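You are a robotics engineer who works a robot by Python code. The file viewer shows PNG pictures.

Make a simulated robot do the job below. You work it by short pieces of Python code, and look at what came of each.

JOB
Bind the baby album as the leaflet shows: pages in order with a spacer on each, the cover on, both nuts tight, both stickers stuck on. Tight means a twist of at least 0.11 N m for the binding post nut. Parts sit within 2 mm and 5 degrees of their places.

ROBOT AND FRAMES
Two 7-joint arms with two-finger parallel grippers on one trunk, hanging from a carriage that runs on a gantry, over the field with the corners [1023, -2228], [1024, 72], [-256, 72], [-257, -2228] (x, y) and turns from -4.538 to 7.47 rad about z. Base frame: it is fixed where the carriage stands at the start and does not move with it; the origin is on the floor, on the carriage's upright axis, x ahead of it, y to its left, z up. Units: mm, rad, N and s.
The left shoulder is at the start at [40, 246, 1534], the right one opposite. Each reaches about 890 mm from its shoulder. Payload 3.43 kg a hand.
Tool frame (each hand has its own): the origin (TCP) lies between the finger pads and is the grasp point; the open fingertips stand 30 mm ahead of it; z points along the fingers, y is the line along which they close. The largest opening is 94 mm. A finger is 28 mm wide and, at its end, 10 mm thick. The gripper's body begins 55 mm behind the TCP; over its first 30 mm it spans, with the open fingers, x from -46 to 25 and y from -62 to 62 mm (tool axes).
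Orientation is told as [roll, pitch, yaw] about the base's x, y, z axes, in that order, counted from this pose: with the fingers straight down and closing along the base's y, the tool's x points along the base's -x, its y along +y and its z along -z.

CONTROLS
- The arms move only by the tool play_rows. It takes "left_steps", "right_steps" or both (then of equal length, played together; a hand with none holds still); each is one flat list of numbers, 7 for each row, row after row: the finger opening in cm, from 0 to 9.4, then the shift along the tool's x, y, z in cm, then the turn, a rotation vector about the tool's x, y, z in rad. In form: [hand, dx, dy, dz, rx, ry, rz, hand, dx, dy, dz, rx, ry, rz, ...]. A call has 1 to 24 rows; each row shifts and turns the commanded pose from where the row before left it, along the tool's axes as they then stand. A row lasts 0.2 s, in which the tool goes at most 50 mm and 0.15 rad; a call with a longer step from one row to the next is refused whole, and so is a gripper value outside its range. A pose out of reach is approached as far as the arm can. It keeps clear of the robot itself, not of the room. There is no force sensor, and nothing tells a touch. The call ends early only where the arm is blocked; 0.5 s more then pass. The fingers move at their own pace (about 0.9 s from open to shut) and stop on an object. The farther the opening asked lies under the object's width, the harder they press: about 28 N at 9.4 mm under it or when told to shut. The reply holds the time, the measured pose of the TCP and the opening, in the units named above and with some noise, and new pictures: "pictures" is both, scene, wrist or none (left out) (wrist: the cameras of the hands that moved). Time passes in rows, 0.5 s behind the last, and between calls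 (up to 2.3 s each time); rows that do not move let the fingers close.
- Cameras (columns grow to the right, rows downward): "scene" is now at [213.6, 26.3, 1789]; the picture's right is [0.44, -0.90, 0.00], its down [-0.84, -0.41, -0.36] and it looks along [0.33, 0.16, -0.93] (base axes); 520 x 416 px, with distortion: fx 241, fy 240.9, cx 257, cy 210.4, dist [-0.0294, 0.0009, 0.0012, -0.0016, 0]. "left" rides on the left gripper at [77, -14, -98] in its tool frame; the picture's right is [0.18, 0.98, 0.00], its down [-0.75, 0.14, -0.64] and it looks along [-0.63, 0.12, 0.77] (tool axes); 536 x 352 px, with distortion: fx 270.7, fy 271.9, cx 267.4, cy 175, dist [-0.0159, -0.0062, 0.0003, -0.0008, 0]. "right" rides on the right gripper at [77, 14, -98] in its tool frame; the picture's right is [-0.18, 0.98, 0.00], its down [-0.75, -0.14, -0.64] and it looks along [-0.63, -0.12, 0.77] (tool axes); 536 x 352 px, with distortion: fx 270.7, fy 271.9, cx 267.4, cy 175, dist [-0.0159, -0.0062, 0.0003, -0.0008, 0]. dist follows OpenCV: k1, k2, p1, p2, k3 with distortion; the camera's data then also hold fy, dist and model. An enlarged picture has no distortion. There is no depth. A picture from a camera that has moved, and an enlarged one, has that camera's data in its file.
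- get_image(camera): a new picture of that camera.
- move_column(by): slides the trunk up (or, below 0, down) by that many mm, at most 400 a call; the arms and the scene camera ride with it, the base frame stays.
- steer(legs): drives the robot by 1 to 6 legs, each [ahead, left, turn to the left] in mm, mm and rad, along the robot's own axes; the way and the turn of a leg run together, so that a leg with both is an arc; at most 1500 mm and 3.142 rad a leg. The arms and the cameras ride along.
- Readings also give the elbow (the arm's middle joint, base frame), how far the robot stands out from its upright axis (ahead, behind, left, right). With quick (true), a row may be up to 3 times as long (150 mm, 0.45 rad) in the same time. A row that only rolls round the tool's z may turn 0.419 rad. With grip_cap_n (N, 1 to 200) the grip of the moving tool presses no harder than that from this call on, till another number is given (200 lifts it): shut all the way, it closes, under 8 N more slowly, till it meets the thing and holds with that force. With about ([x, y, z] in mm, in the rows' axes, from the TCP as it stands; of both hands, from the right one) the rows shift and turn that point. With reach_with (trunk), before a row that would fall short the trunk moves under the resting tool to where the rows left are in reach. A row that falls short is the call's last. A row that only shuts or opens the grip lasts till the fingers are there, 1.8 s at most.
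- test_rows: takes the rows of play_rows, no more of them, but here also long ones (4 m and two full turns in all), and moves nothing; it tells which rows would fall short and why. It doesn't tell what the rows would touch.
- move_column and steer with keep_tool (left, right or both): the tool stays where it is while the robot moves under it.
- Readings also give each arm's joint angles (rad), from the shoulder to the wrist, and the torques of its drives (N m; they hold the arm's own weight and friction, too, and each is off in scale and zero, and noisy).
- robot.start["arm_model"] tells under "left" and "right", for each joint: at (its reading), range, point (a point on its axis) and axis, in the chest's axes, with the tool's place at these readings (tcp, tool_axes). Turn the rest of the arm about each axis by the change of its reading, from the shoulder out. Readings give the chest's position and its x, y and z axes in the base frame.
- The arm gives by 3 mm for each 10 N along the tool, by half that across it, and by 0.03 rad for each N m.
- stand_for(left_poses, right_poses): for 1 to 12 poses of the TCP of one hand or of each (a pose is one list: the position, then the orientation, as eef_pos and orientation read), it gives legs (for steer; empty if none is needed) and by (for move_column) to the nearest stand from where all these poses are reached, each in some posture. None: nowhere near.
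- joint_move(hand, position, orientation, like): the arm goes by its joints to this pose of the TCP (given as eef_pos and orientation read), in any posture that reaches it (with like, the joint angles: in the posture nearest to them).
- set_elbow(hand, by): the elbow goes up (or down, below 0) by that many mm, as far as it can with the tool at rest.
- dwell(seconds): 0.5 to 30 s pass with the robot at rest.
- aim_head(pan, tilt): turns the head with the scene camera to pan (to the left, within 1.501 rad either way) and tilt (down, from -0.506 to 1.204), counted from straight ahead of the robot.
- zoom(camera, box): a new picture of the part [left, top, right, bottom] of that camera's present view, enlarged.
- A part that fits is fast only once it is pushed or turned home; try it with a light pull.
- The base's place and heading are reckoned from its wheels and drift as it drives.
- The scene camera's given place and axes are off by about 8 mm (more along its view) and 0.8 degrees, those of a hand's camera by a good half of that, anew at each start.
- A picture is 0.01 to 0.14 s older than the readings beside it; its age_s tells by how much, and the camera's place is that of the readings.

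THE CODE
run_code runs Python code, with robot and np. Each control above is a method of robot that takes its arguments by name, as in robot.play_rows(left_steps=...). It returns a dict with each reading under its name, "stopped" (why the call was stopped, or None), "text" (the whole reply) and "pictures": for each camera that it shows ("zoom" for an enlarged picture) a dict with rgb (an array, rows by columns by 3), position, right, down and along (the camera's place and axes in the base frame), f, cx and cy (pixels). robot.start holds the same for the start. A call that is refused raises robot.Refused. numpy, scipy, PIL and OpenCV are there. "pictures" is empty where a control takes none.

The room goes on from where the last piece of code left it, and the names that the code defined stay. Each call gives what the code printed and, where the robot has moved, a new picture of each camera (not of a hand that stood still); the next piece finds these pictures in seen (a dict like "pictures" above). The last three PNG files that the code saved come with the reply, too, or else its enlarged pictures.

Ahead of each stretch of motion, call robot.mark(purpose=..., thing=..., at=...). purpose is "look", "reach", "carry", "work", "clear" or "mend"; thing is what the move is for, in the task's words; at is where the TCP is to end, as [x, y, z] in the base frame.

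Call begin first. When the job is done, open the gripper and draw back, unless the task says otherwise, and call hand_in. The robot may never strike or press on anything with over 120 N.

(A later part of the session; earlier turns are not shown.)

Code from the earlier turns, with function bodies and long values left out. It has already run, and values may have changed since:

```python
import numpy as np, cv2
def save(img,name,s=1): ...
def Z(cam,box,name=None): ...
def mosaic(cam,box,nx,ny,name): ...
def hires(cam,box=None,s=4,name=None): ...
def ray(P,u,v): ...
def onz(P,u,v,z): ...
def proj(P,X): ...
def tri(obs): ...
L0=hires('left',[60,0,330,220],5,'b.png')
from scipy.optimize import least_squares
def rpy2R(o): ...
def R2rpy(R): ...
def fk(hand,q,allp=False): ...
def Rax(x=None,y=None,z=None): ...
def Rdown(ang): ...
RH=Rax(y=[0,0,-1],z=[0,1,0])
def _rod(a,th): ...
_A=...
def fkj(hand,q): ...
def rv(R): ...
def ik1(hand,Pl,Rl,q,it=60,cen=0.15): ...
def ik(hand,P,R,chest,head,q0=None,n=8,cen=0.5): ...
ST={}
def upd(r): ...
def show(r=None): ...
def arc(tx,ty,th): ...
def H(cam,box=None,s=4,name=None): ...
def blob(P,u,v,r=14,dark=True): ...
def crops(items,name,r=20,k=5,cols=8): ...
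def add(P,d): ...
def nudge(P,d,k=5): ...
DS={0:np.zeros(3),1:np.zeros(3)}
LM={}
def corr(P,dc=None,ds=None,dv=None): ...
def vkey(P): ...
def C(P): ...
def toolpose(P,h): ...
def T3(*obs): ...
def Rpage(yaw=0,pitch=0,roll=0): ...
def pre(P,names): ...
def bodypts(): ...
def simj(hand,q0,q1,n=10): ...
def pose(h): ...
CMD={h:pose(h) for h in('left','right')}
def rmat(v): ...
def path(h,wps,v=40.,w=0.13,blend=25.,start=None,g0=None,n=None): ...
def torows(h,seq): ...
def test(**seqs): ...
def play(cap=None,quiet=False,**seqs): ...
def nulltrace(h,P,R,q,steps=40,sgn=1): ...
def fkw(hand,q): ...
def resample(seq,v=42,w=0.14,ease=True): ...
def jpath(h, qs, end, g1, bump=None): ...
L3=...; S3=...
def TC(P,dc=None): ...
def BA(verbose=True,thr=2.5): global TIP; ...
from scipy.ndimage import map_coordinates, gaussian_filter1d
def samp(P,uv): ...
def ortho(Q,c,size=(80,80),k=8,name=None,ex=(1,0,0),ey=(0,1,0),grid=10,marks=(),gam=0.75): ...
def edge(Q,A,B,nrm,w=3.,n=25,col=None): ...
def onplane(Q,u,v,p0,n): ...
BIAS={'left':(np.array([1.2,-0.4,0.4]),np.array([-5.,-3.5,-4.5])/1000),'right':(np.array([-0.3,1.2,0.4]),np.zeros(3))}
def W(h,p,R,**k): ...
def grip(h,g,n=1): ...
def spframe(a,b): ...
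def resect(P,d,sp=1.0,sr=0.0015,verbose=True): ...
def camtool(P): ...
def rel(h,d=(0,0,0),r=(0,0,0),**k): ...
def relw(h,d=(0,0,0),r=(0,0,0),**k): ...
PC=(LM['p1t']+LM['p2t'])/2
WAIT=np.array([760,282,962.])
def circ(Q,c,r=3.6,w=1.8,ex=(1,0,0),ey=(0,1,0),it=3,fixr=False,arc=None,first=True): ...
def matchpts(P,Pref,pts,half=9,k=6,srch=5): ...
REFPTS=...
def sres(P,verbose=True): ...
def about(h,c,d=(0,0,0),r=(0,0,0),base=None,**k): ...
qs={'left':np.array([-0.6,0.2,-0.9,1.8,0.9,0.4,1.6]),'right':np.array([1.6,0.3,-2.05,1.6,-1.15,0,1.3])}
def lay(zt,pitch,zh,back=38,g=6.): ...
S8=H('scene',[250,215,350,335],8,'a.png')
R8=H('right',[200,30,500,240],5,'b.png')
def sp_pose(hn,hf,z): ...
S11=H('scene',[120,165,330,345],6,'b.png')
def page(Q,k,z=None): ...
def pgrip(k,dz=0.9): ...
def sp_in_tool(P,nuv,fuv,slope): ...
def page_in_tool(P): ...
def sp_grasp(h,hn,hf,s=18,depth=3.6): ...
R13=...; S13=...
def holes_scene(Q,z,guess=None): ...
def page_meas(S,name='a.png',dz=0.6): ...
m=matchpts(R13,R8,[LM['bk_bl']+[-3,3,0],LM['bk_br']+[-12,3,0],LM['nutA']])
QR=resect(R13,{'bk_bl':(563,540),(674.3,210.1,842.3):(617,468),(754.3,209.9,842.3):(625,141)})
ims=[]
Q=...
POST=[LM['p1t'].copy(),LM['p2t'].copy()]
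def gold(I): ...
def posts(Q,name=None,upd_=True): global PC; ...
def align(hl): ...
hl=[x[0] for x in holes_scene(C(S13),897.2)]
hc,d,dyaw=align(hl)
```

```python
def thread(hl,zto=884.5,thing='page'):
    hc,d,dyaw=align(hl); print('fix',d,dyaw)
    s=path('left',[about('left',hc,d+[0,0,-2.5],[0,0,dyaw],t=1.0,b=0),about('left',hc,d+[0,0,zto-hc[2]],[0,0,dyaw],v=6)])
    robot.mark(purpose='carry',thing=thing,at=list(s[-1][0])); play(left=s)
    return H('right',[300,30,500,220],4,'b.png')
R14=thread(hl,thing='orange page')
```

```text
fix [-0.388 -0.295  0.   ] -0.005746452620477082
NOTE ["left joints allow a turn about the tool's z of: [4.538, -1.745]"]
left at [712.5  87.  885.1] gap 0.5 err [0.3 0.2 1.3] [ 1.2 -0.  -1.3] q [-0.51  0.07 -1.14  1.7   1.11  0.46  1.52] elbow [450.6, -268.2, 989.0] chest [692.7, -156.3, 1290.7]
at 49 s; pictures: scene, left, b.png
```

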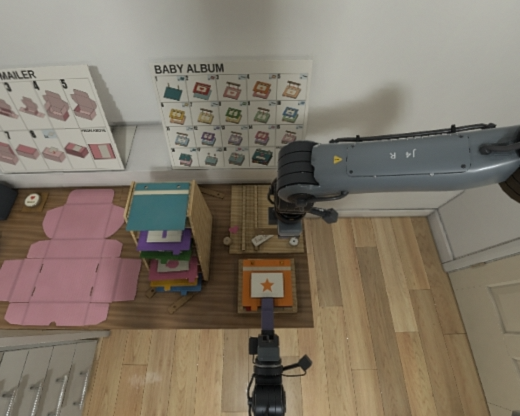

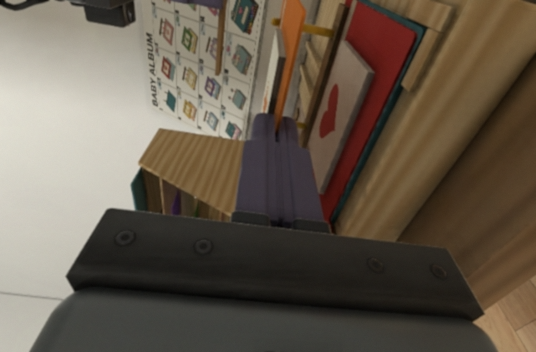

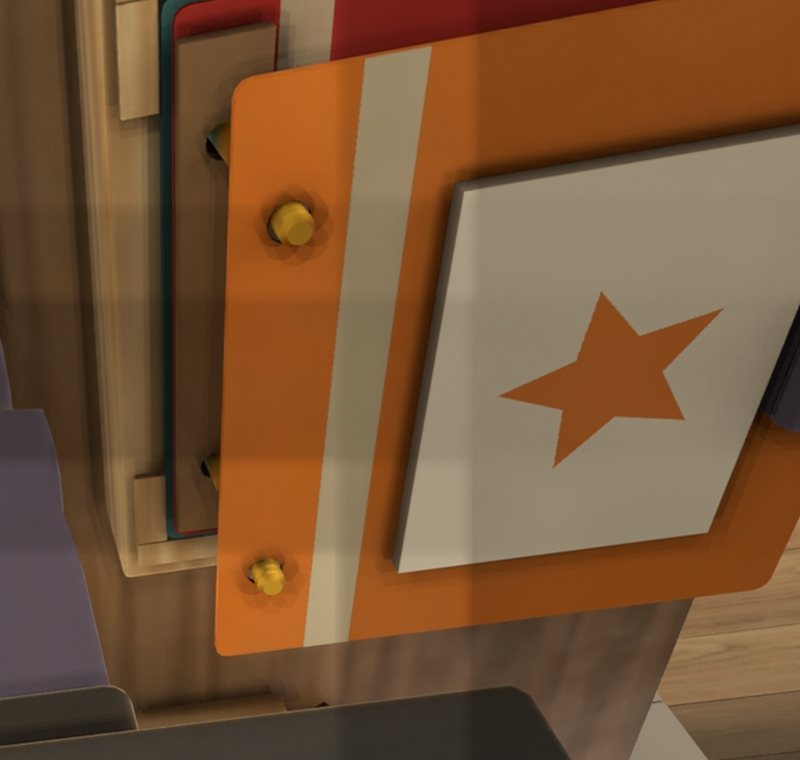

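```python
ZS=842.3
def lay_release(zs,thing,pitch=0.09,zh=884.5):
    s1,s2=lay(zs+14,pitch,zh); r=test(left=s1+s2)
    if 'short' in r['text']: return False
    robot.mark(purpose='carry',thing=thing,at=list(s1[-1][0])); play(left=s1,quiet=True)
    robot.mark(purpose='clear',thing=thing,at=list(s2[-1][0])); play(left=s2); return True
def sp_held(P,z=26.2,s=18):
    T=TC(P); c,r,e=circ(T,[40.5-s,0.2,z],r=3.7,w=1.6); a=edge(T,[c[0]-4,-8.8,z],[c[0]+17,-8.8,z],[0,1,0],w=1.5); b=edge(T,[c[0]-4,9.2,z],[c[0]+17,9.2,z],[0,1,0],w=1.5)
    yaw=((a[1]-a[0])[1]+(b[1]-b[0])[1])/42; print('held hole',c,r,e,'yaw',round(yaw,4),'width',round((b[0]+b[1]-a[0]-a[1])[1]/2,2)); return c,c-80*np.array([1,yaw,0])
def sp_pose(hn,hf,z):
    u=(hn-hf)/np.linalg.norm(hn-hf); B=Rax(x=u,z=np.array([0,0,1.])-u[2]*u); w=POST[1]-POST[0]; w[2]=0
    R=Rax(x=w,z=[0,0,-1])@B.T
    return np.array([PC[0],PC[1],z])-R@(hn+hf)/2,R
if lay_release(ZS,'orange page'):
    S15=H('scene',[225,215,325,335],8,'a.png'); Q=sres(S15); posts(Q)
    R15=H('right',[200,30,500,240],5,'b.png'); HN,HF=sp_held(R15)
    L15=H('left',[130,0,330,140],6,'c.png')
```

```text
13 rows: every row is in reach
NOTE ["left joints allow a turn about the tool's z of: [4.538, -1.571]"]
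NOTE ["left joints allow a turn about the tool's z of: [4.538, -1.745]"]
left at [711.9  50.6 861.8] gap 6.7 err [-0.1  1.2  0.7] [-1.8 -2.5 -1.1] q [-0.58  0.08 -1.15  1.68  1.13  0.44  1.54] elbow [448.7, -291.9, 999.6] chest [692.8, -156.2, 1290.1]
8 refs resect [-0.18  0.38  0.06] [0.5 0.1 0.2] res [0.4 0.4 0.2 0.7 0.4 0.3 0.8 0.8]
posts [673.91 210.4  889.75] [753.74 209.95 889.8 ] 79.83
held hole [22.675 -0.084 26.2  ] 3.71 0.04 yaw -0.0003 width 18.19
at 52 s; pictures: scene, left, a.png, b.png, c.png
```

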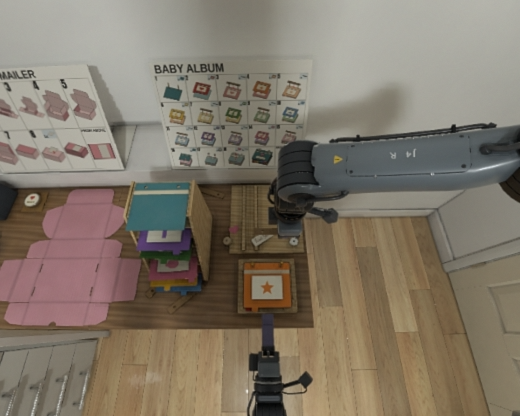

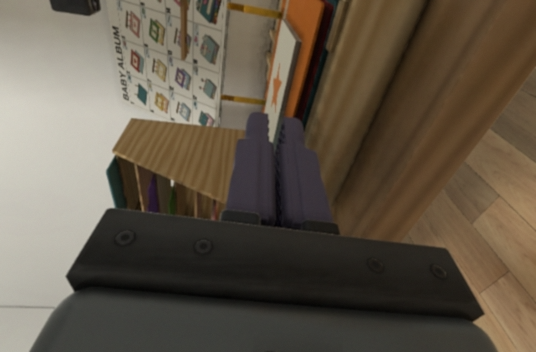

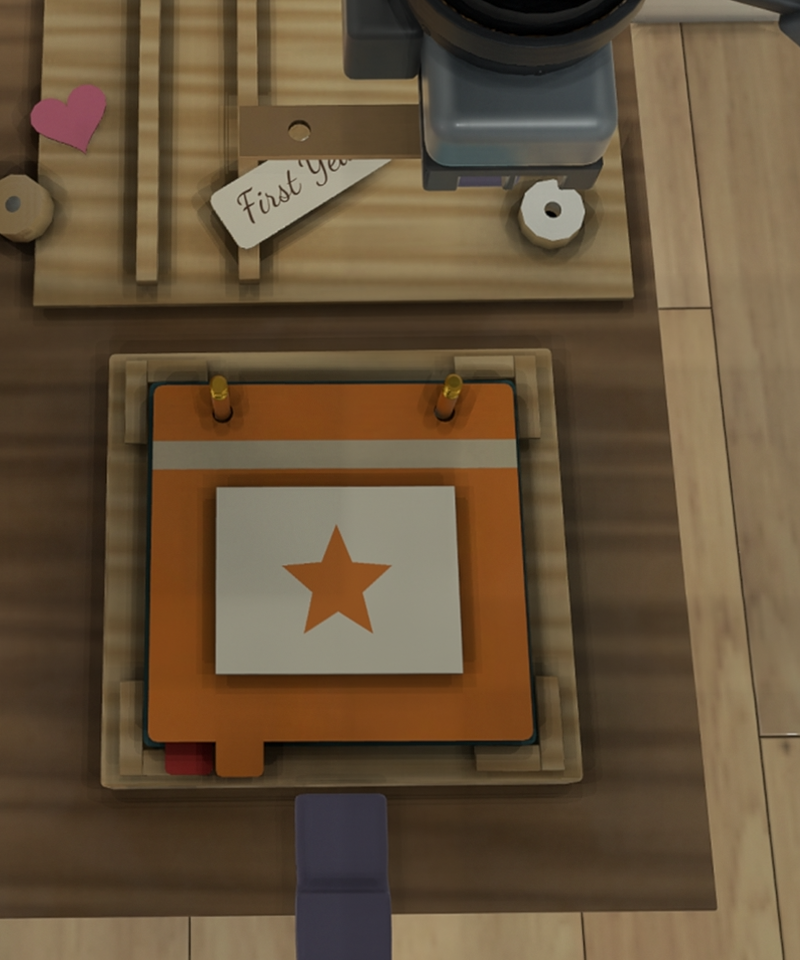

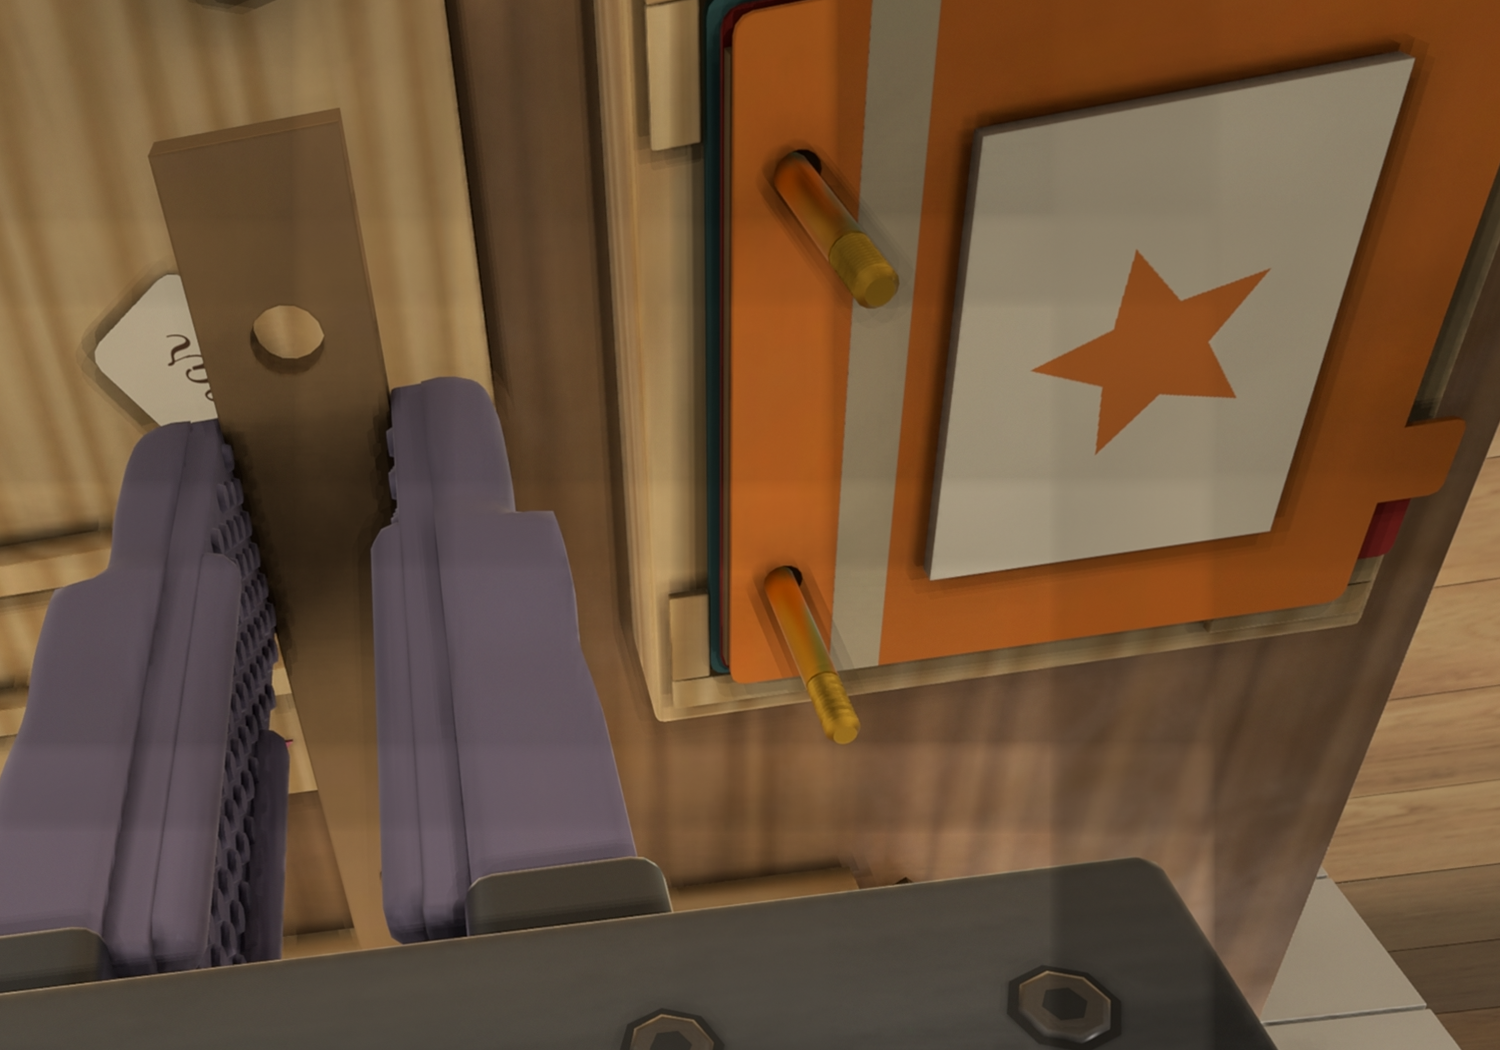

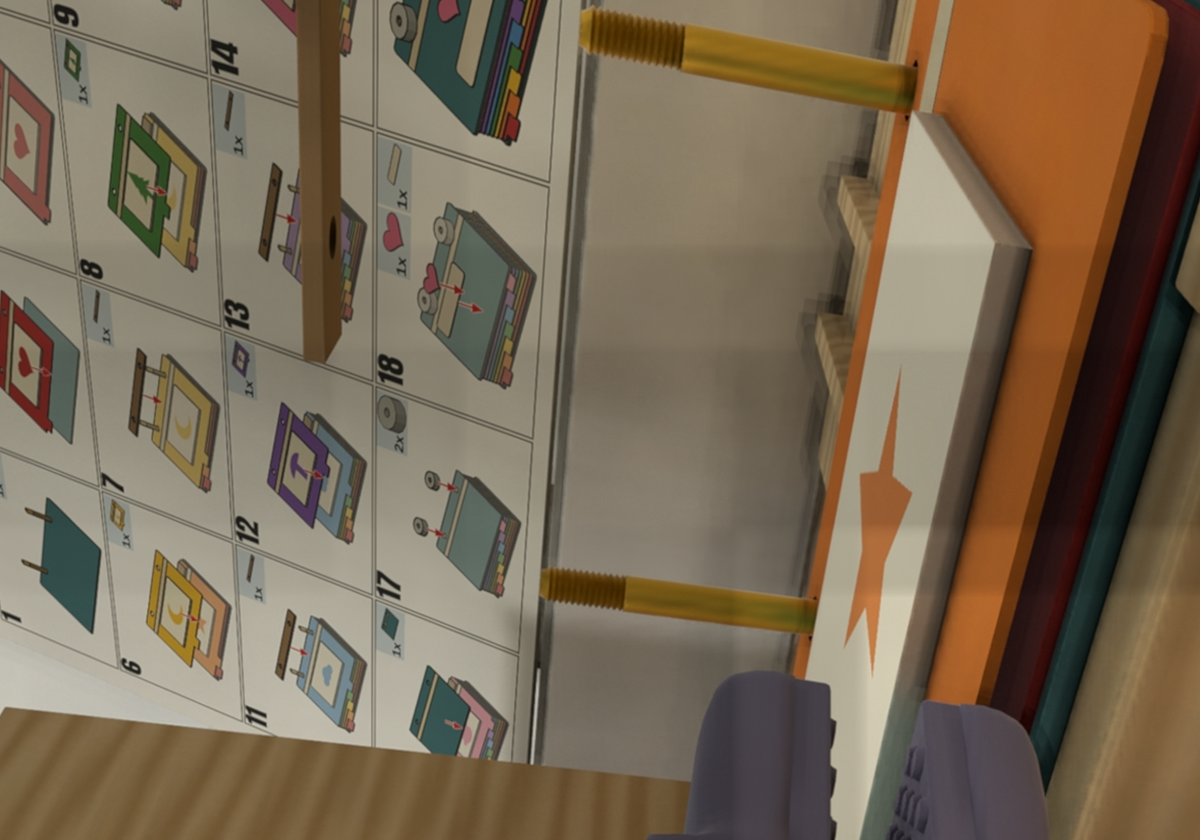

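```python
def left_res(P,g=((541,583),(581,31))):
    k=P['f']/(270.7*6); return resect(P,{tuple(POST[0]):tuple(np.array(g[0])*k),tuple(POST[1]):tuple(np.array(g[1])*k)})
QL=left_res(L15)
yf=pose('right')[0][1]-9
pp=[onplane(QL,u,v,[0,yf,0],[0,1.,0]) for u,v in((297,5),(304,360))]; print(pp); tilt=(pp[1][2]-pp[0][2])/(pp[0][0]-pp[1][0]); print('far end up by',tilt)
Rr=pose('right')[1]; HF[2]=HN[2]-80*(tilt+Rr[2,0]); print(HF)
BIAS['right']=(np.array([-0.9,1.4,-0.2]),np.array([2,1.5,-1.5])/1000)
def sp_hover(thing,via=(3,12,18),z=899.5):
    pt,Rt=sp_pose(HN,HF,z)
    s=path('right',[W('right',pt+via,Rt,b=20),W('right',pt,Rt,v=12)],v=28)
    robot.mark(purpose='carry',thing=thing,at=list(pt)); play(right=s)
    return H('scene',[225,235,305,305],8,'a.png'),H('right',[210,40,320,150],6,'b.png'),H('left',[130,0,330,140],6,'c.png')
S16,R16,L16=sp_hover('second spacer')
```

```text
resect [-1.24  0.6  -0.64] [-0.3 -0.1  0.2] res [0.5 0.5]
[array([740.69 , 273.3  , 937.003]), array([683.339, 273.3  , 937.117])]
far end up by 0.0019929471278277637
[-57.325  -0.06   26.201]
NOTE ["right joints allow a turn about the tool's z of: [1.396, -4.887]"]
right at [731.3 210.1 926.6] gap 16.5 err [-0.7  1.5  0.7] [4.  3.5 0.8] q [ 1.73  0.21 -2.07  1.96 -1.08 -0.03  1.71] elbow [981.9, 218.3, 1327.1] chest [693.8, -154.9, 1291.6]
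at 54 s; pictures: scene, right, a.png, b.png, c.png
```

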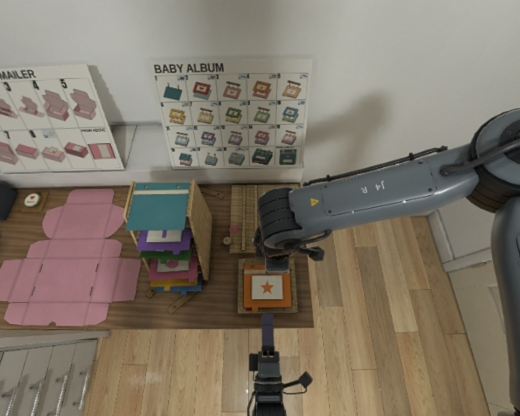

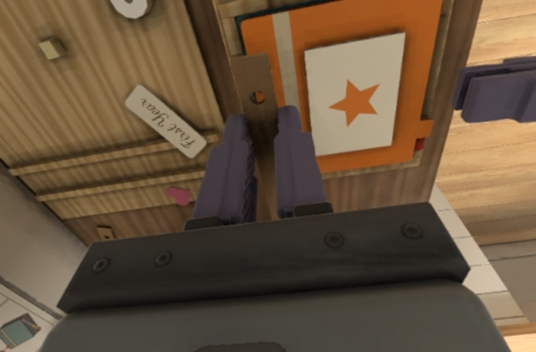

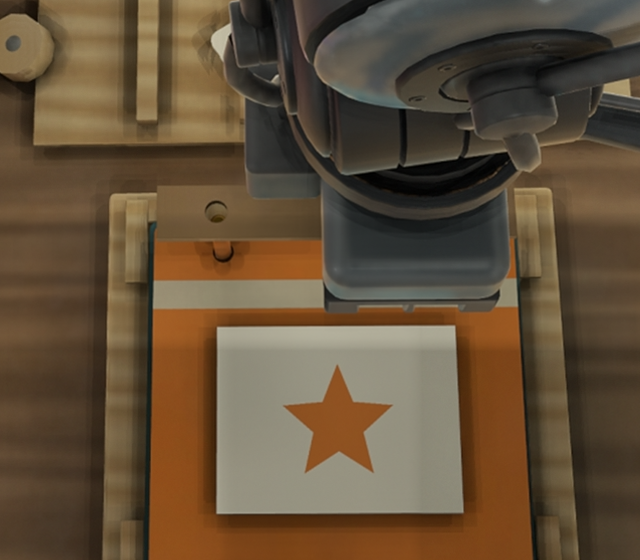

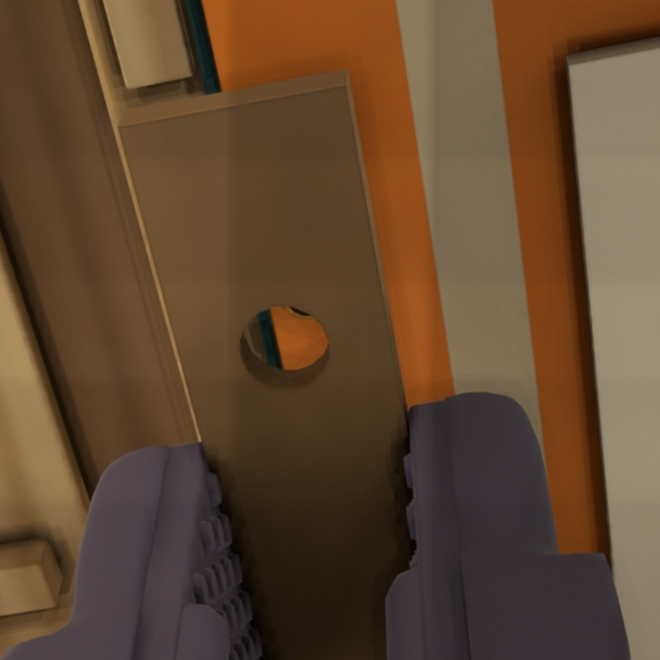

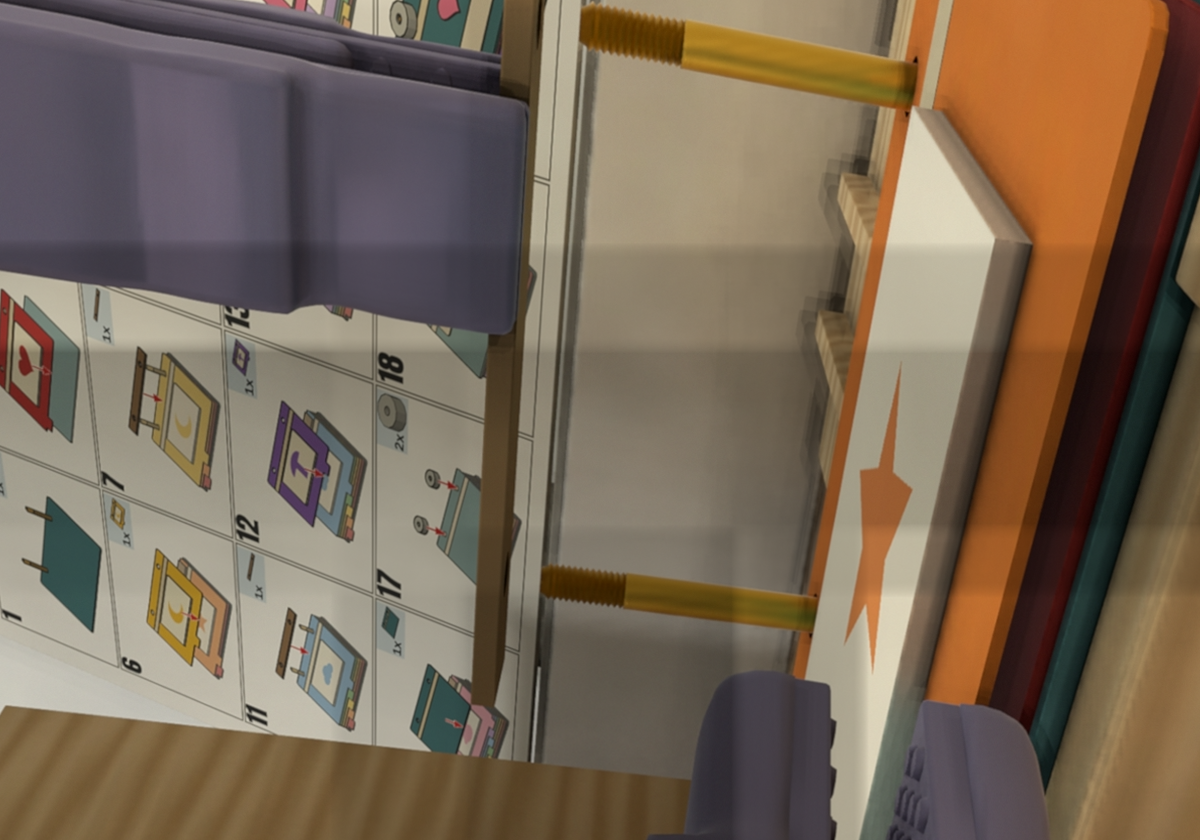

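```python
def sp_meas(S,L,g,z0=899.5):
    Q=sres(S); QL=left_res(L,g)
    a,b,e=edge(QL,[660,PC[1]-9,z0],[706,PC[1]-9,z0],[0,0,1],w=2.3,n=40); print('top edge',a,b,e); sl=(b[2]-a[2])/46
    zf=a[2]+sl*14; far=holes_scene(Q,zf,[POST[0]])[0]; print('far hole',far)
    c=far[0]; E=[edge(Q,c+[-16,s*9,-16*sl-(4 if s<0 else 0)],c+[28 if s<0 else 10,s*9,(28 if s<0 else 10)*sl-(4 if s<0 else 0)],[0,1,0],w=1.5) for s in(-1,1)]; print(E)
    yaw=(E[0][1]-E[0][0])[1]/44; R=pose('right')[1]; u=R@(HN-HF); print('yaw by edge',round(yaw,4),'by hand',round(u[1]/u[0],4))
    return c,sl,yaw,u[1]/u[0]
S16=H('scene',[215,180,325,335],8)
c,sl,y1,y2=sp_meas(S16,L16,((541,581),(581,27)))
T=TC(R16); zt=HN[2]+(c[2]+80*sl-889.8); print(zt,circ(T,[HN[0]+1,1.5,zt],r=2.6,w=1.0,arc=(2.6,3.8),fixr=True)); ortho(T,[22.7,0,zt],(14,14),40,'a.png',grid=2)
```

```text
10 refs resect [-0.42  0.52  0.33] [ 0.1  0.1 -0.4] res [0.5 0.7 0.5 0.4 0.2 0.5 0.4 1.6 0.3 1.3]
resect [-1.42  0.89 -0.6 ] [-0.3 -0.2  0.2] res [0.6 0.6]
top edge [660.    201.178 899.905] [706.    201.178 899.798] 0.01
far hole (array([673.378, 211.756, 899.873]), 3.74, 0.05)
[(array([657.378, 202.782, 895.91 ]), array([701.378, 202.577, 895.807]), 0.03), (array([657.378, 220.744, 899.91 ]), array([683.378, 220.541, 899.849]), 0.02)]
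yaw by edge -0.0046 by hand -0.0033
36.08528586290875 (array([21.752,  4.174, 36.085]), 2.6, 0.09)
at 54 s; pictures: a.png
```

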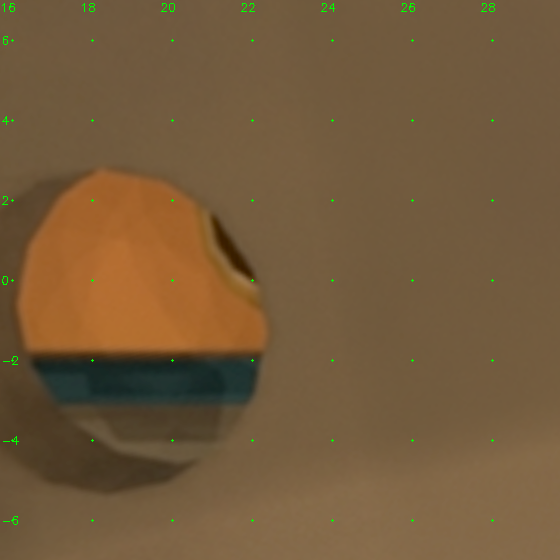

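```python
def sp_thread(c,sl,yaw,thing,extra=(0,0,0),zto=887.):
    hl=[c,c+80*np.array([1,yaw,sl])]; hc,d,dyaw=align(hl); d=d+extra; r_=np.array([0,sl,dyaw]); print('fix',d,r_)
    s=path('right',[about('right',hc,d+[0,0,-2.5],r_,t=1.0,b=0),about('right',hc,d+[0,0,zto-hc[2]],r_,v=6)])
    robot.mark(purpose='carry',thing=thing,at=list(s[-1][0])); play(right=s)
    return H('right',[210,40,320,150],5,'b.png'),H('left',[130,0,330,140],6,'c.png')
R17,L17=sp_thread(c,sl,-0.004,'second spacer',(0,-0.15,0))
```

```text
fix [ 0.444 -1.568  0.   ] [ 0.    -0.002 -0.002]
NOTE ["right joints allow a turn about the tool's z of: [1.396, -4.887]"]
right at [731.7 207.7 914.7] gap 16.5 err [-0.7  0.7  1.5] [ 4.  -3.2 -0.5] q [ 1.7   0.2  -2.08  1.95 -1.08 -0.05  1.71] elbow [979.2, 220.8, 1320.3] chest [693.7, -154.8, 1291.6]
at 55 s; pictures: scene, right, b.png, c.png
```

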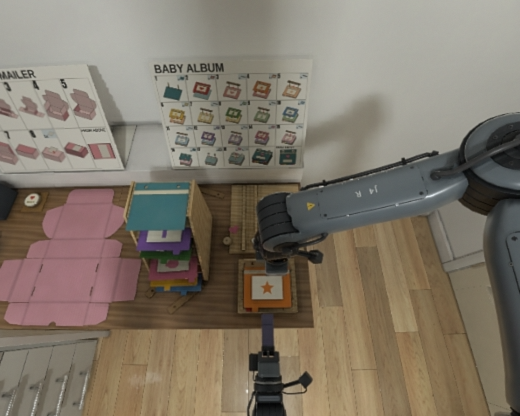

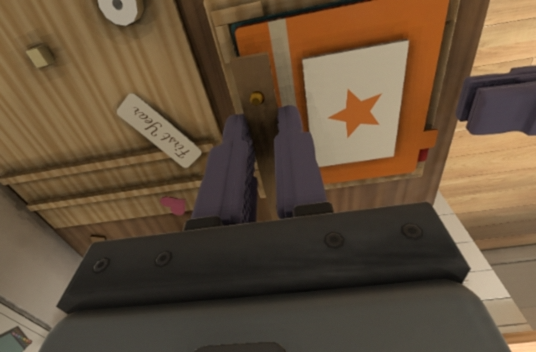

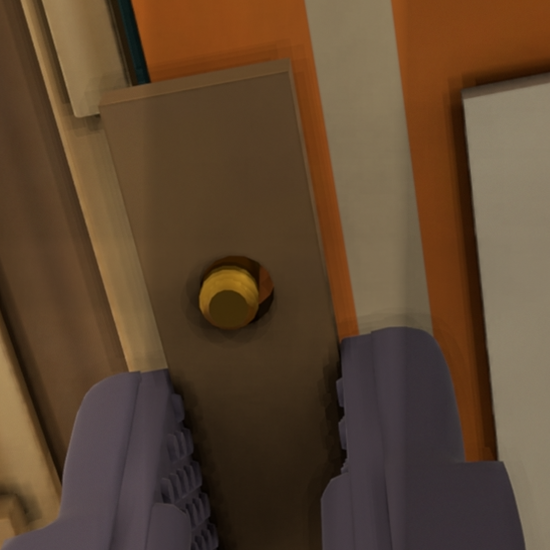

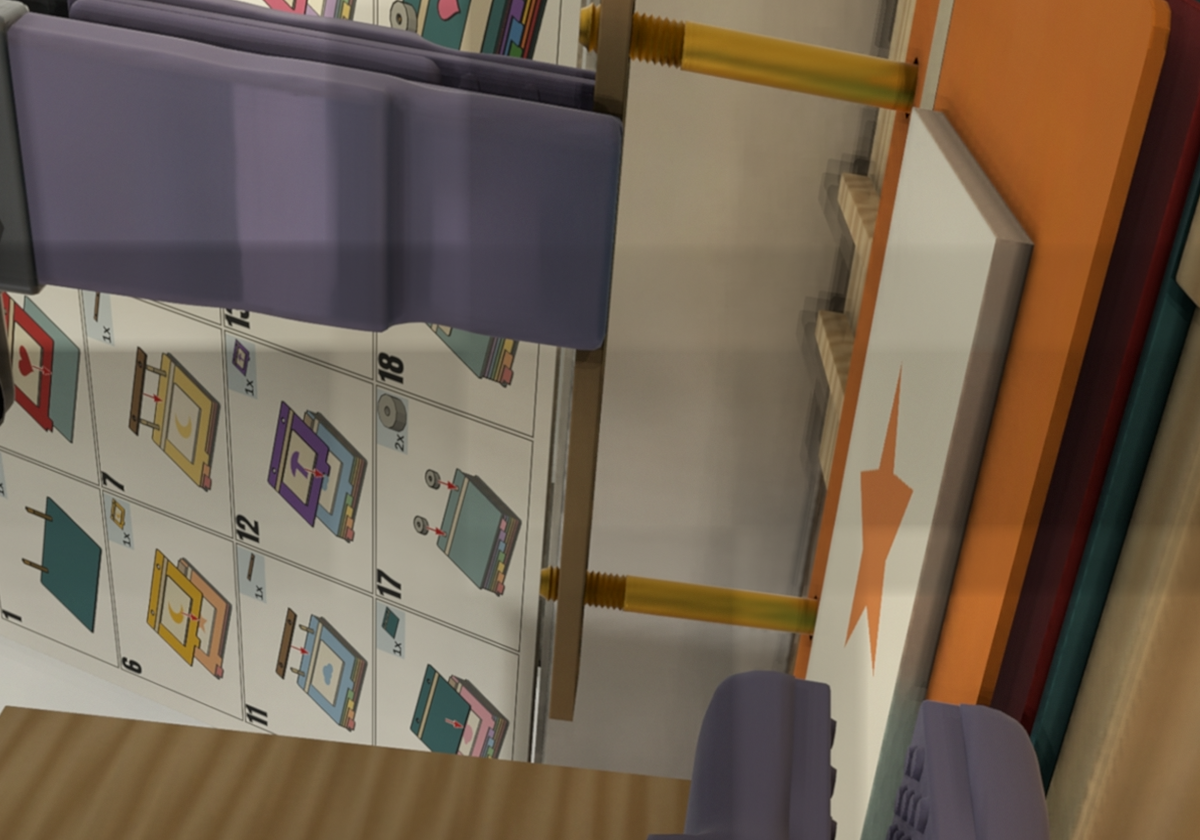

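```python
def sp_down(dz,thing,dxy=(0,0),up=68,g=25.):
    s=path('right',[relw('right',[dxy[0],dxy[1],-8],v=13,b=0),relw('right',[dxy[0],dxy[1],dz],v=13)]); p,R,_=s[-1]
    robot.mark(purpose='carry',thing=thing,at=list(p)); play(right=s+[s[-1]],quiet=True)
    s=[(p,R,g)]*2+path('right',[dict(p=p+[0,0,up],R=R,g=32)],start=(p,R),g0=g,v=25)
    robot.mark(purpose='clear',thing=thing,at=list(s[-1][0])); play(right=s)
sp_down(848.1-887.3,'second spacer',(0,0.5)); ZS=847.6
L18=H('left',[130,0,330,140],5,'a.png')
QL0=C(L0); LM['spC_l']=onz(QL0,*blob(L0,1015,213,14),803.6); LM['spC_r']=onz(QL0,*blob(L0,936,400,14),803.6); print(LM['spC_l'],LM['spC_r'])
LM['spF_f']=onz(C(L3),1408,229,803.6); print(LM['spF_n'],LM['spF_f'])
tests=[('blue','left',[458,131,830],Rpage(0,0.23)),('blue out','left',[458,15,870],RH),('green','left',[454,196,947],RH),('green out','left',[454,85,950],RH),('purple out','left',[459,100,980],RH),('jig','left',[714,87,866],Rpage(0,0.09)),('jig back','left',[714,45,870],Rpage(0,0.09)),('jig up','left',[714,87,899],RH),
        ('sp jig','right',[732,210,878],Rdown(0)),('wait','right',WAIT,Rdown(0)),('spB','right',[535,462,830],Rdown(-0.33)),('spC','right',[442,432,830],Rdown(-0.25)),('spC2','right',[442,432,830],Rdown(np.pi-0.25)),('spF','right',[452,108,830],Rdown(0.67-np.pi)),('spG','right',[370,143,830],Rdown(0.8-np.pi))]
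print([t[0] for t in tests]); res=[]
for hd in(np.pi/2-0.15,np.pi/2,np.pi/2+0.15,np.pi/2+0.3):
 for cx_ in (560,610,660,710):
  for cy_ in (-150,-90,-30,30):
    for cz in (1290,1350):
        r=[]
        for nm,h,P,R in tests:
            q=qs[h].copy()
            if nm in('spC2','spF','spG'): q[6]=-2
            o=ik(h,P,R,[cx_,cy_,cz],hd,q0=q); r.append(o[0][0] if o else -1)
        res.append((sum(x>0.03 for x in r),round(hd,2),cx_,cy_,cz,np.round(r,2)))
res.sort(key=lambda x:-x[0])
for r in res[:14]: print(r)
print()
for r in res:
    if r[1]==1.57 and r[4]==1290: print(r)
```

```text
NOTE ["right joints allow a turn about the tool's z of: [1.396, -4.887]"]
NOTE ["right joints allow a turn about the tool's z of: [1.222, -4.887]"]
right at [731.8 207.8 942.9] gap 34.8 err [-0.6  0.3  0.9] [5.  2.8 1.5] q [ 1.76  0.22 -2.05  1.99 -1.1  -0.    1.73] elbow [983.1, 217.9, 1339.6] chest [693.4, -156.3, 1290.8]
[419.115 412.536 803.6  ] [496.517 391.924 803.6  ]
[447.248 104.04  803.594] [509.382 155.196 803.6  ]
['blue', 'blue out', 'green', 'green out', 'purple out', 'jig', 'jig back', 'jig up', 'sp jig', 'wait', 'spB', 'spC', 'spC2', 'spF', 'spG']
(15, 1.87, 610, -90, 1290, array([0.56, 0.43, 0.36, 0.27, 0.18, 0.07, 0.11, 0.09, 0.13, 0.12, 0.39, 0.29, 0.29, 0.18, 0.05]))
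(14, 1.87, 610, -150, 1290, array([0.61, 0.54, 0.44, 0.3 , 0.22, 0.02, 0.06, 0.04, 0.27, 0.26, 0.38, 0.08, 0.08, 0.27, 0.11]))
(14, 1.87, 660, -30, 1350, array([ 0.59,  0.32,  0.48,  0.43,  0.35,  0.17,  0.18,  0.19,  0.26,  0.13,  0.39,  0.07,  0.07,  0.05, -1.  ]))
(13, 1.87, 610, -30, 1350, array([0.59, 0.34, 0.51, 0.45, 0.39, 0.02, 0.04, 0.05, 0.19, 0.07, 0.41, 0.32, 0.31, 0.14, 0.02]))
(12, 1.72, 560, -90, 1290, array([ 0.51,  0.34,  0.38,  0.34,  0.24, -1.  , -1.  , -1.  ,  0.17,  0.2 ,  0.38,  0.22,  0.22,  0.18,  0.05]))
(12, 1.72, 560, -90, 1350, array([ 0.44,  0.37,  0.49,  0.46,  0.44, -1.  , -1.  , -1.  ,  0.33,  0.31,  0.39,  0.1 ,  0.1 ,  0.24,  0.09]))
(12, 1.72, 560, -30, 1350, array([ 0.46,  0.26,  0.52,  0.36,  0.38, -1.  , -1.  , -1.  ,  0.21,  0.13,  0.4 ,  0.27,  0.27,  0.16,  0.04]))
(12, 1.72, 610, -30, 1290, array([ 0.46,  0.21,  0.29,  0.32,  0.21,  0.02,  0.03,  0.05,  0.09,  0.05,  0.37,  0.14,  0.14,  0.  , -1.  ]))
(12, 1.87, 560, -150, 1290, array([ 0.49,  0.55,  0.47,  0.35,  0.28, -1.  , -1.  , -1.  ,  0.23,  0.21,  0.39,  0.35,  0.35,  0.35,  0.23]))
(12, 1.87, 560, -150, 1350, array([ 0.43,  0.49,  0.44,  0.56,  0.47, -1.  , -1.  , -1.  ,  0.38,  0.29,  0.43,  0.2 ,  0.2 ,  0.34,  0.24]))
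(12, 1.87, 560, -90, 1290, array([ 0.55,  0.44,  0.41,  0.33,  0.24, -1.  , -1.  , -1.  ,  0.08,  0.09,  0.4 ,  0.38,  0.38,  0.27,  0.16]))
(12, 1.87, 560, -90, 1350, array([ 0.48,  0.45,  0.5 ,  0.53,  0.44, -1.  , -1.  , -1.  ,  0.25,  0.2 ,  0.43,  0.39,  0.39,  0.3 ,  0.19]))
(12, 1.87, 560, -30, 1350, array([ 0.52,  0.34,  0.56,  0.46,  0.44, -1.  , -1.  , -1.  ,  0.15,  0.04,  0.43,  0.39,  0.4 ,  0.23,  0.13]))
(12, 1.87, 610, -90, 1350, array([ 0.59,  0.44,  0.56,  0.48,  0.38, -1.  ,  0.02,  0.02,  0.29,  0.23,  0.41,  0.18,  0.18,  0.22,  0.07]))

(10, 1.57, 560, -30, 1290, array([ 0.38,  0.15,  0.34,  0.25,  0.28, -1.  , -1.  , -1.  ,  0.12,  0.13,  0.35,  0.1 ,  0.1 ,  0.02, -1.  ]))
(10, 1.57, 660, -150, 1290, array([ 0.52,  0.28,  0.31,  0.25,  0.14,  0.08,  0.09,  0.1 ,  0.4 ,  0.39, -1.  , -1.  , -1.  , -1.  , -1.  ]))
(10, 1.57, 660, -90, 1290, array([ 0.43,  0.18,  0.27,  0.27,  0.16,  0.09,  0.09,  0.1 ,  0.39,  0.4 , -1.  , -1.  , -1.  , -1.  , -1.  ]))
(10, 1.57, 660, -30, 1290, array([ 0.32,  0.08,  0.26,  0.17,  0.18,  0.08,  0.07,  0.1 ,  0.26,  0.23, -1.  , -1.  , -1.  , -1.  , -1.  ]))
(10, 1.57, 710, -150, 1290, array([ 0.51,  0.24,  0.3 ,  0.24,  0.14,  0.21,  0.22,  0.22,  0.4 ,  0.41, -1.  , -1.  , -1.  , -1.  , -1.  ]))
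(10, 1.57, 710, -90, 1290, array([ 0.39,  0.14,  0.26,  0.21,  0.15,  0.22,  0.22,  0.23,  0.39,  0.42, -1.  , -1.  , -1.  , -1.  , -1.  ]))
(10, 1.57, 710, -30, 1290, array([ 0.29,  0.03,  0.25,  0.11,  0.1 ,  0.21,  0.21,  0.23,  0.36,  0.31, -1.  , -1.  , -1.  , -1.  , -1.  ]))
(9, 1.57, 560, -90, 1290, array([ 0.44,  0.25,  0.35,  0.35,  0.25, -1.  , -1.  , -1.  ,  0.27,  0.32,  0.21, -1.  , -1.  ,  0.1 , -1.  ]))
(9, 1.57, 660, 30, 1290, array([ 0.23, -1.  ,  0.25,  0.06,  0.09,  0.05,  0.02,  0.07,  0.15,  0.07,  0.12, -1.  , -1.  , -1.  , -1.  ]))
(8, 1.57, 560, -150, 1290, array([ 0.45,  0.36,  0.4 ,  0.33,  0.24, -1.  , -1.  , -1.  ,  0.37,  0.34, -1.  , -1.  , -1.  ,  0.16, -1.  ]))
(8, 1.57, 560, 30, 1290, array([ 0.28,  0.03,  0.34,  0.15,  0.18, -1.  , -1.  , -1.  ,  0.  , -1.  ,  0.37,  0.16,  0.16, -1.  , -1.  ]))
(8, 1.57, 610, -150, 1290, array([ 0.51,  0.33,  0.34,  0.28,  0.18, -1.  , -1.  , -1.  ,  0.38,  0.37, -1.  , -1.  , -1.  ,  0.04, -1.  ]))
(8, 1.57, 610, -30, 1290, array([ 0.35,  0.11,  0.29,  0.22,  0.24, -1.  , -1.  , -1.  ,  0.18,  0.17,  0.19, -1.  , -1.  , -1.  , -1.  ]))
(7, 1.57, 610, -90, 1290, array([ 0.45,  0.22,  0.3 ,  0.3 ,  0.19, -1.  , -1.  , -1.  ,  0.32,  0.35, -1.  , -1.  , -1.  , -1.  , -1.  ]))
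(7, 1.57, 710, 30, 1290, array([ 0.19, -1.  ,  0.2 ,  0.  ,  0.01,  0.19,  0.14,  0.21,  0.26,  0.16, -1.  , -1.  , -1.  , -1.  , -1.  ]))
(6, 1.57, 610, 30, 1290, array([ 0.26,  0.  ,  0.3 ,  0.11,  0.14, -1.  , -1.  , -1.  ,  0.06, -1.  ,  0.27,  0.01,  0.  , -1.  , -1.  ]))
at 59 s; pictures: scene, right, a.png
```

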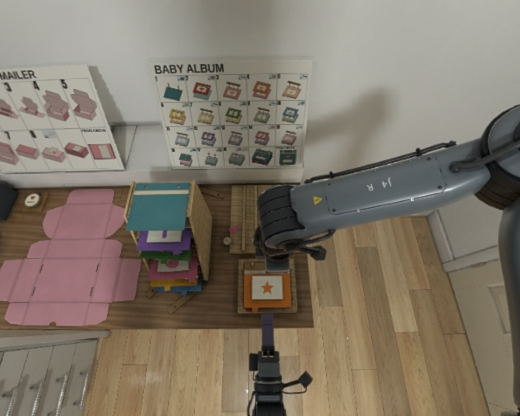

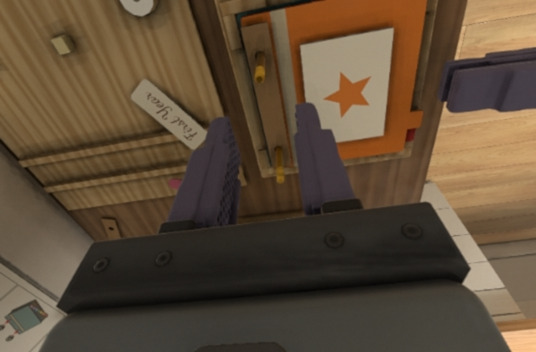

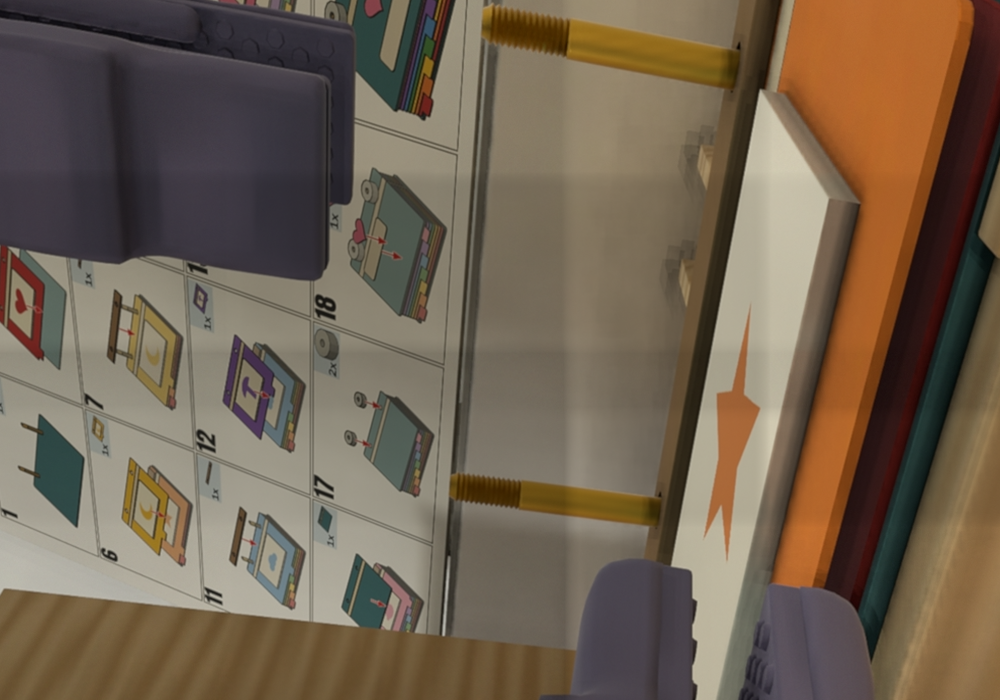

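```python
_A['right'][5][1,0]=-0.2
tests+=[('nutA','right',[803,292,835],Rdown(0))]
res=[]
for hd in(1.87,2.0,2.13,2.26):
 for cx_ in (620,650,680,720):
  for cy_ in (-150,-110,-70,-30):
    for cz in (1290,1340):
        r=[]
        for nm,h,P,R in tests:
            q=qs[h].copy()
            if nm in('spC2','spF','spG'): q[6]=-2
            o=ik(h,P,R,[cx_,cy_,cz],hd,q0=q); r.append(o[0][0] if o else -1)
        res.append((round(min(r[:-2]),2),round(hd,2),cx_,cy_,cz,np.round(r,2)))
res.sort(key=lambda x:-x[0])
print([t[0] for t in tests])
for r in res[:14]: print(r)
_,hd,cx_,cy_,cz,_=res[0]
for nm,h,P,R in tests:
    q=qs[h].copy()
    if nm in('spC2','spF','spG'): q[6]=-2
    o=ik(h,P,R,[cx_,cy_,cz],hd,q0=q); print(nm,o[0] if o else None)
```

```text
['blue', 'blue out', 'green', 'green out', 'purple out', 'jig', 'jig back', 'jig up', 'sp jig', 'wait', 'spB', 'spC', 'spC2', 'spF', 'spG', 'nutA']
(0.17, 2.26, 680, -150, 1340, array([0.62, 0.72, 0.58, 0.51, 0.43, 0.24, 0.31, 0.25, 0.24, 0.17, 0.44, 0.36, 0.36, 0.29, 0.14, 0.47]))
(0.15, 2.13, 680, -150, 1290, array([0.64, 0.52, 0.51, 0.31, 0.24, 0.26, 0.32, 0.27, 0.19, 0.17, 0.38, 0.15, 0.15, 0.16, 0.01, 0.39]))
(0.15, 2.26, 650, -150, 1340, array([0.57, 0.73, 0.54, 0.51, 0.44, 0.17, 0.25, 0.19, 0.21, 0.15, 0.45, 0.42, 0.42, 0.34, 0.22, 0.45]))
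(0.14, 2.13, 650, -150, 1290, array([0.65, 0.53, 0.52, 0.32, 0.25, 0.19, 0.25, 0.2 , 0.15, 0.14, 0.39, 0.31, 0.31, 0.22, 0.09, 0.4 ]))
(0.14, 2.13, 650, -150, 1340, array([0.61, 0.72, 0.58, 0.48, 0.4 , 0.14, 0.2 , 0.16, 0.28, 0.23, 0.42, 0.2 , 0.2 , 0.24, 0.08, 0.52]))
(0.13, 2.26, 720, -150, 1290, array([0.68, 0.54, 0.58, 0.36, 0.29, 0.37, 0.44, 0.38, 0.17, 0.13, 0.39, 0.25, 0.25, 0.2 , 0.04, 0.37]))
(0.13, 2.26, 720, -150, 1340, array([0.67, 0.73, 0.63, 0.52, 0.44, 0.32, 0.4 , 0.34, 0.3 , 0.22, 0.43, 0.13, 0.13, 0.2 , 0.02, 0.5 ]))
(0.12, 2.13, 650, -110, 1340, array([0.67, 0.68, 0.6 , 0.44, 0.36, 0.2 , 0.26, 0.22, 0.2 , 0.12, 0.43, 0.31, 0.31, 0.17, 0.04, 0.43]))
(0.12, 2.26, 720, -110, 1340, array([ 0.74,  0.71,  0.65,  0.47,  0.38,  0.39,  0.46,  0.41,  0.23,  0.12,  0.43,  0.25,  0.25,  0.14, -1.  ,  0.41]))
(0.11, 2.13, 620, -150, 1290, array([0.61, 0.55, 0.54, 0.33, 0.26, 0.11, 0.18, 0.13, 0.12, 0.11, 0.4 , 0.38, 0.38, 0.28, 0.16, 0.39]))
(0.11, 2.13, 680, -110, 1340, array([ 0.72,  0.69,  0.59,  0.44,  0.35,  0.27,  0.33,  0.29,  0.24,  0.15,  0.41,  0.16,  0.16,  0.11, -1.  ,  0.45]))
(0.1, 2.13, 620, -110, 1340, array([0.61, 0.67, 0.59, 0.46, 0.37, 0.12, 0.18, 0.14, 0.17, 0.1 , 0.44, 0.4 , 0.4 , 0.23, 0.11, 0.42]))
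(0.1, 2.26, 620, -150, 1340, array([0.53, 0.72, 0.49, 0.52, 0.45, 0.1 , 0.17, 0.12, 0.18, 0.13, 0.45, 0.43, 0.43, 0.35, 0.29, 0.45]))
(0.09, 2.0, 620, -110, 1290, array([ 0.58,  0.54,  0.41,  0.28,  0.19,  0.13,  0.18,  0.14,  0.11,  0.09,  0.39,  0.25,  0.25,  0.11, -1.  ,  0.36]))
blue (0.616825273742621, array([-0.024,  0.497, -1.157,  1.651,  0.448,  0.039,  1.901]), array([ 356.073, -358.412, 1028.288]))
blue out (0.7228380804711865, array([-0.291,  0.685, -1.087,  1.79 ,  0.569,  0.43 ,  1.864]), array([ 358.066, -449.628, 1067.637]))
green (0.5818760445348052, array([ 0.104,  0.462, -1.173,  1.785,  0.493,  0.025,  1.893]), array([ 339.368, -320.611, 1026.814]))
green out (0.5091186858178167, array([-0.151,  0.682, -1.113,  2.004,  0.528,  0.146,  1.818]), array([ 334.786, -419.707, 1060.366]))
purple out (0.4340449737229344, array([-0.113,  0.674, -1.128,  2.079,  0.528,  0.052,  1.792]), array([ 330.164, -410.527, 1057.982]))
jig (0.23584172443530044, array([-0.324,  0.116, -1.374,  1.474,  0.713,  0.308,  1.521]), array([ 523.064, -360.366, 1015.68 ]))
jig back (0.31245403093312274, array([-0.4  ,  0.192, -1.372,  1.546,  0.715,  0.359,  1.487]), array([ 517.935, -395.052, 1025.865]))
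jig up (0.2542180291421333, array([-0.334,  0.134, -1.378,  1.54 ,  0.699,  0.367,  1.482]), array([ 520.414, -366.941, 1016.998]))
sp jig (0.24078163475296277, array([ 1.167,  1.09 , -1.933,  2.272, -1.093, -0.594,  1.758]), array([ 962.161,  346.009, 1258.049]))
wait (0.1731211069462093, array([ 1.519,  1.334, -1.971,  2.34 , -1.245, -0.317,  1.645]), array([1025.772,  324.855, 1322.213]))
spB (0.43789490301537093, array([ 1.292,  0.477, -1.93 ,  0.997, -1.028,  0.042,  1.597]), array([ 754.24 ,  350.748, 1242.852]))
spC (0.362527888891478, array([ 1.284,  0.163, -2.003,  0.674, -1.045,  0.173,  1.56 ]), array([ 660.918,  302.573, 1231.667]))
spC2 (0.3621803323167032, array([ 1.287,  0.162, -2.011,  0.677, -1.041,  0.179, -1.575]), array([ 660.782,  302.72 , 1232.259]))
spF (0.2868113787297675, array([ 1.236,  0.087, -1.977,  1.576, -1.136, -0.335, -1.639]), array([ 643.551,  282.69 , 1216.697]))
spG (0.14136053731550388, array([ 1.216, -0.059, -1.896,  1.181, -1.159, -0.216, -2.   ]), array([ 608.026,  246.865, 1213.714]))
nutA (0.46694980757457794, array([ 0.848,  1.333, -1.652,  2.046, -0.899, -0.478,  1.24 ]), array([1041.601,  304.544, 1265.215]))
at 59 s; pictures: none, as the robot has not moved
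```

```python
old={h:pose(h) for h in CMD}
robot.mark(purpose='reach',thing='yellow page and third spacer (turn the stand)',at=list(pose('right')[0]))
r=upd(robot.move_column(by=45,keep_tool='both')); show()
x,y,h_=ST['robot x, y, heading']; chp=ST['chest position']
r=upd(robot.steer(legs=[arc(665+x-chp[0],-155+y-chp[1],2.2+0.006)],keep_tool='both')); print(r['text'])
r=upd(robot.aim_head(pan=-0.63,tilt=1.15)); show()
for h in CMD: print(h,pose(h)[0]-old[h][0],rv(pose(h)[1]@old[h][1].T)*1000)
STAND=3; DS[3]=np.zeros(3)
S19=H('scene',[150,165,360,345],6,'a.png')
```

```text
t 60.2 stopped None
left [712.9  50.8 860.7] [-1.479  0.     3.137] 6.7 q [-0.557  0.021 -1.086  1.497  1.126  0.497  1.665] elbow [ 467.9 -282.2 1042.1]
right [731.5 207.7 942.5] [-0.002  0.001  3.137] 32.0 q [ 1.676  0.185 -2.112  1.92  -1.047 -0.077  1.691] elbow [ 972.9  221.5 1353.9]
base [696.2, -155.6, 1.577] chest [692.6, -156.1, 1335.0]
time: 65.9
left_eef_pos: [713.7, 51.3, 861.1]
left_orientation: [-1.48, 0.0, 3.135]
left_finger_gap: 6.7
left_joint angles: [-0.393, 0.131, -1.375, 1.48, 0.778, 0.367, 1.513]
left_joint torques: [-4.58, -7.94, -3.46, 5.37, -0.24, 0.89, -0.02]
left_elbow: [505.1, -377.2, 1017.3]
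right_eef_pos: [733.0, 207.5, 944.2]
right_orientation: [-0.001, 0.0, 3.135]
right_finger_gap: 32.0
right_joint angles: [1.756, 0.986, -2.381, 2.435, -1.031, -0.405, 1.923]
right_joint torques: [10.14, -0.92, 3.48, 3.42, 0.05, 0.01, 0.1]
right_elbow: [938.8, 345.7, 1351.5]
trunk travel left (down, up): [-568.0, 213.0]
robot x, y, heading: [668.2, -160.6, 2.197]
stands out: [346.0, 152.0, 327.0, 595.0]
chest position: [665.9, -155.2, 1335.0]
chest axes: [[-0.5844, 0.8114, 0.0], [-0.8114, -0.5844, -0.0002], [-0.0001, -0.0002, 1.0]]
head pan, tilt: [0.002, 1.15]
t 67.3 stopped None
left [713.4  51.2 861.1] [-1.48   0.     3.135] 6.7 q [-0.393  0.131 -1.375  1.482  0.778  0.367  1.513] elbow [ 502.  -377.9 1017.7]
right [732.6 207.3 944.1] [-0.001  0.     3.135] 32.0 q [ 1.756  0.986 -2.381  2.433 -1.031 -0.405  1.923] elbow [ 938.8  345.7 1351.5]
base [668.2, -160.6, 2.197] chest [665.8, -155.3, 1335.0]
left [ 1.7  0.4 -0.5] [ 0.993 -1.007 -0.   ]
right [ 0.8 -0.5  1.2] [-1.994  1.011 -2.001]
at 67 s; pictures: scene, right, a.png
```

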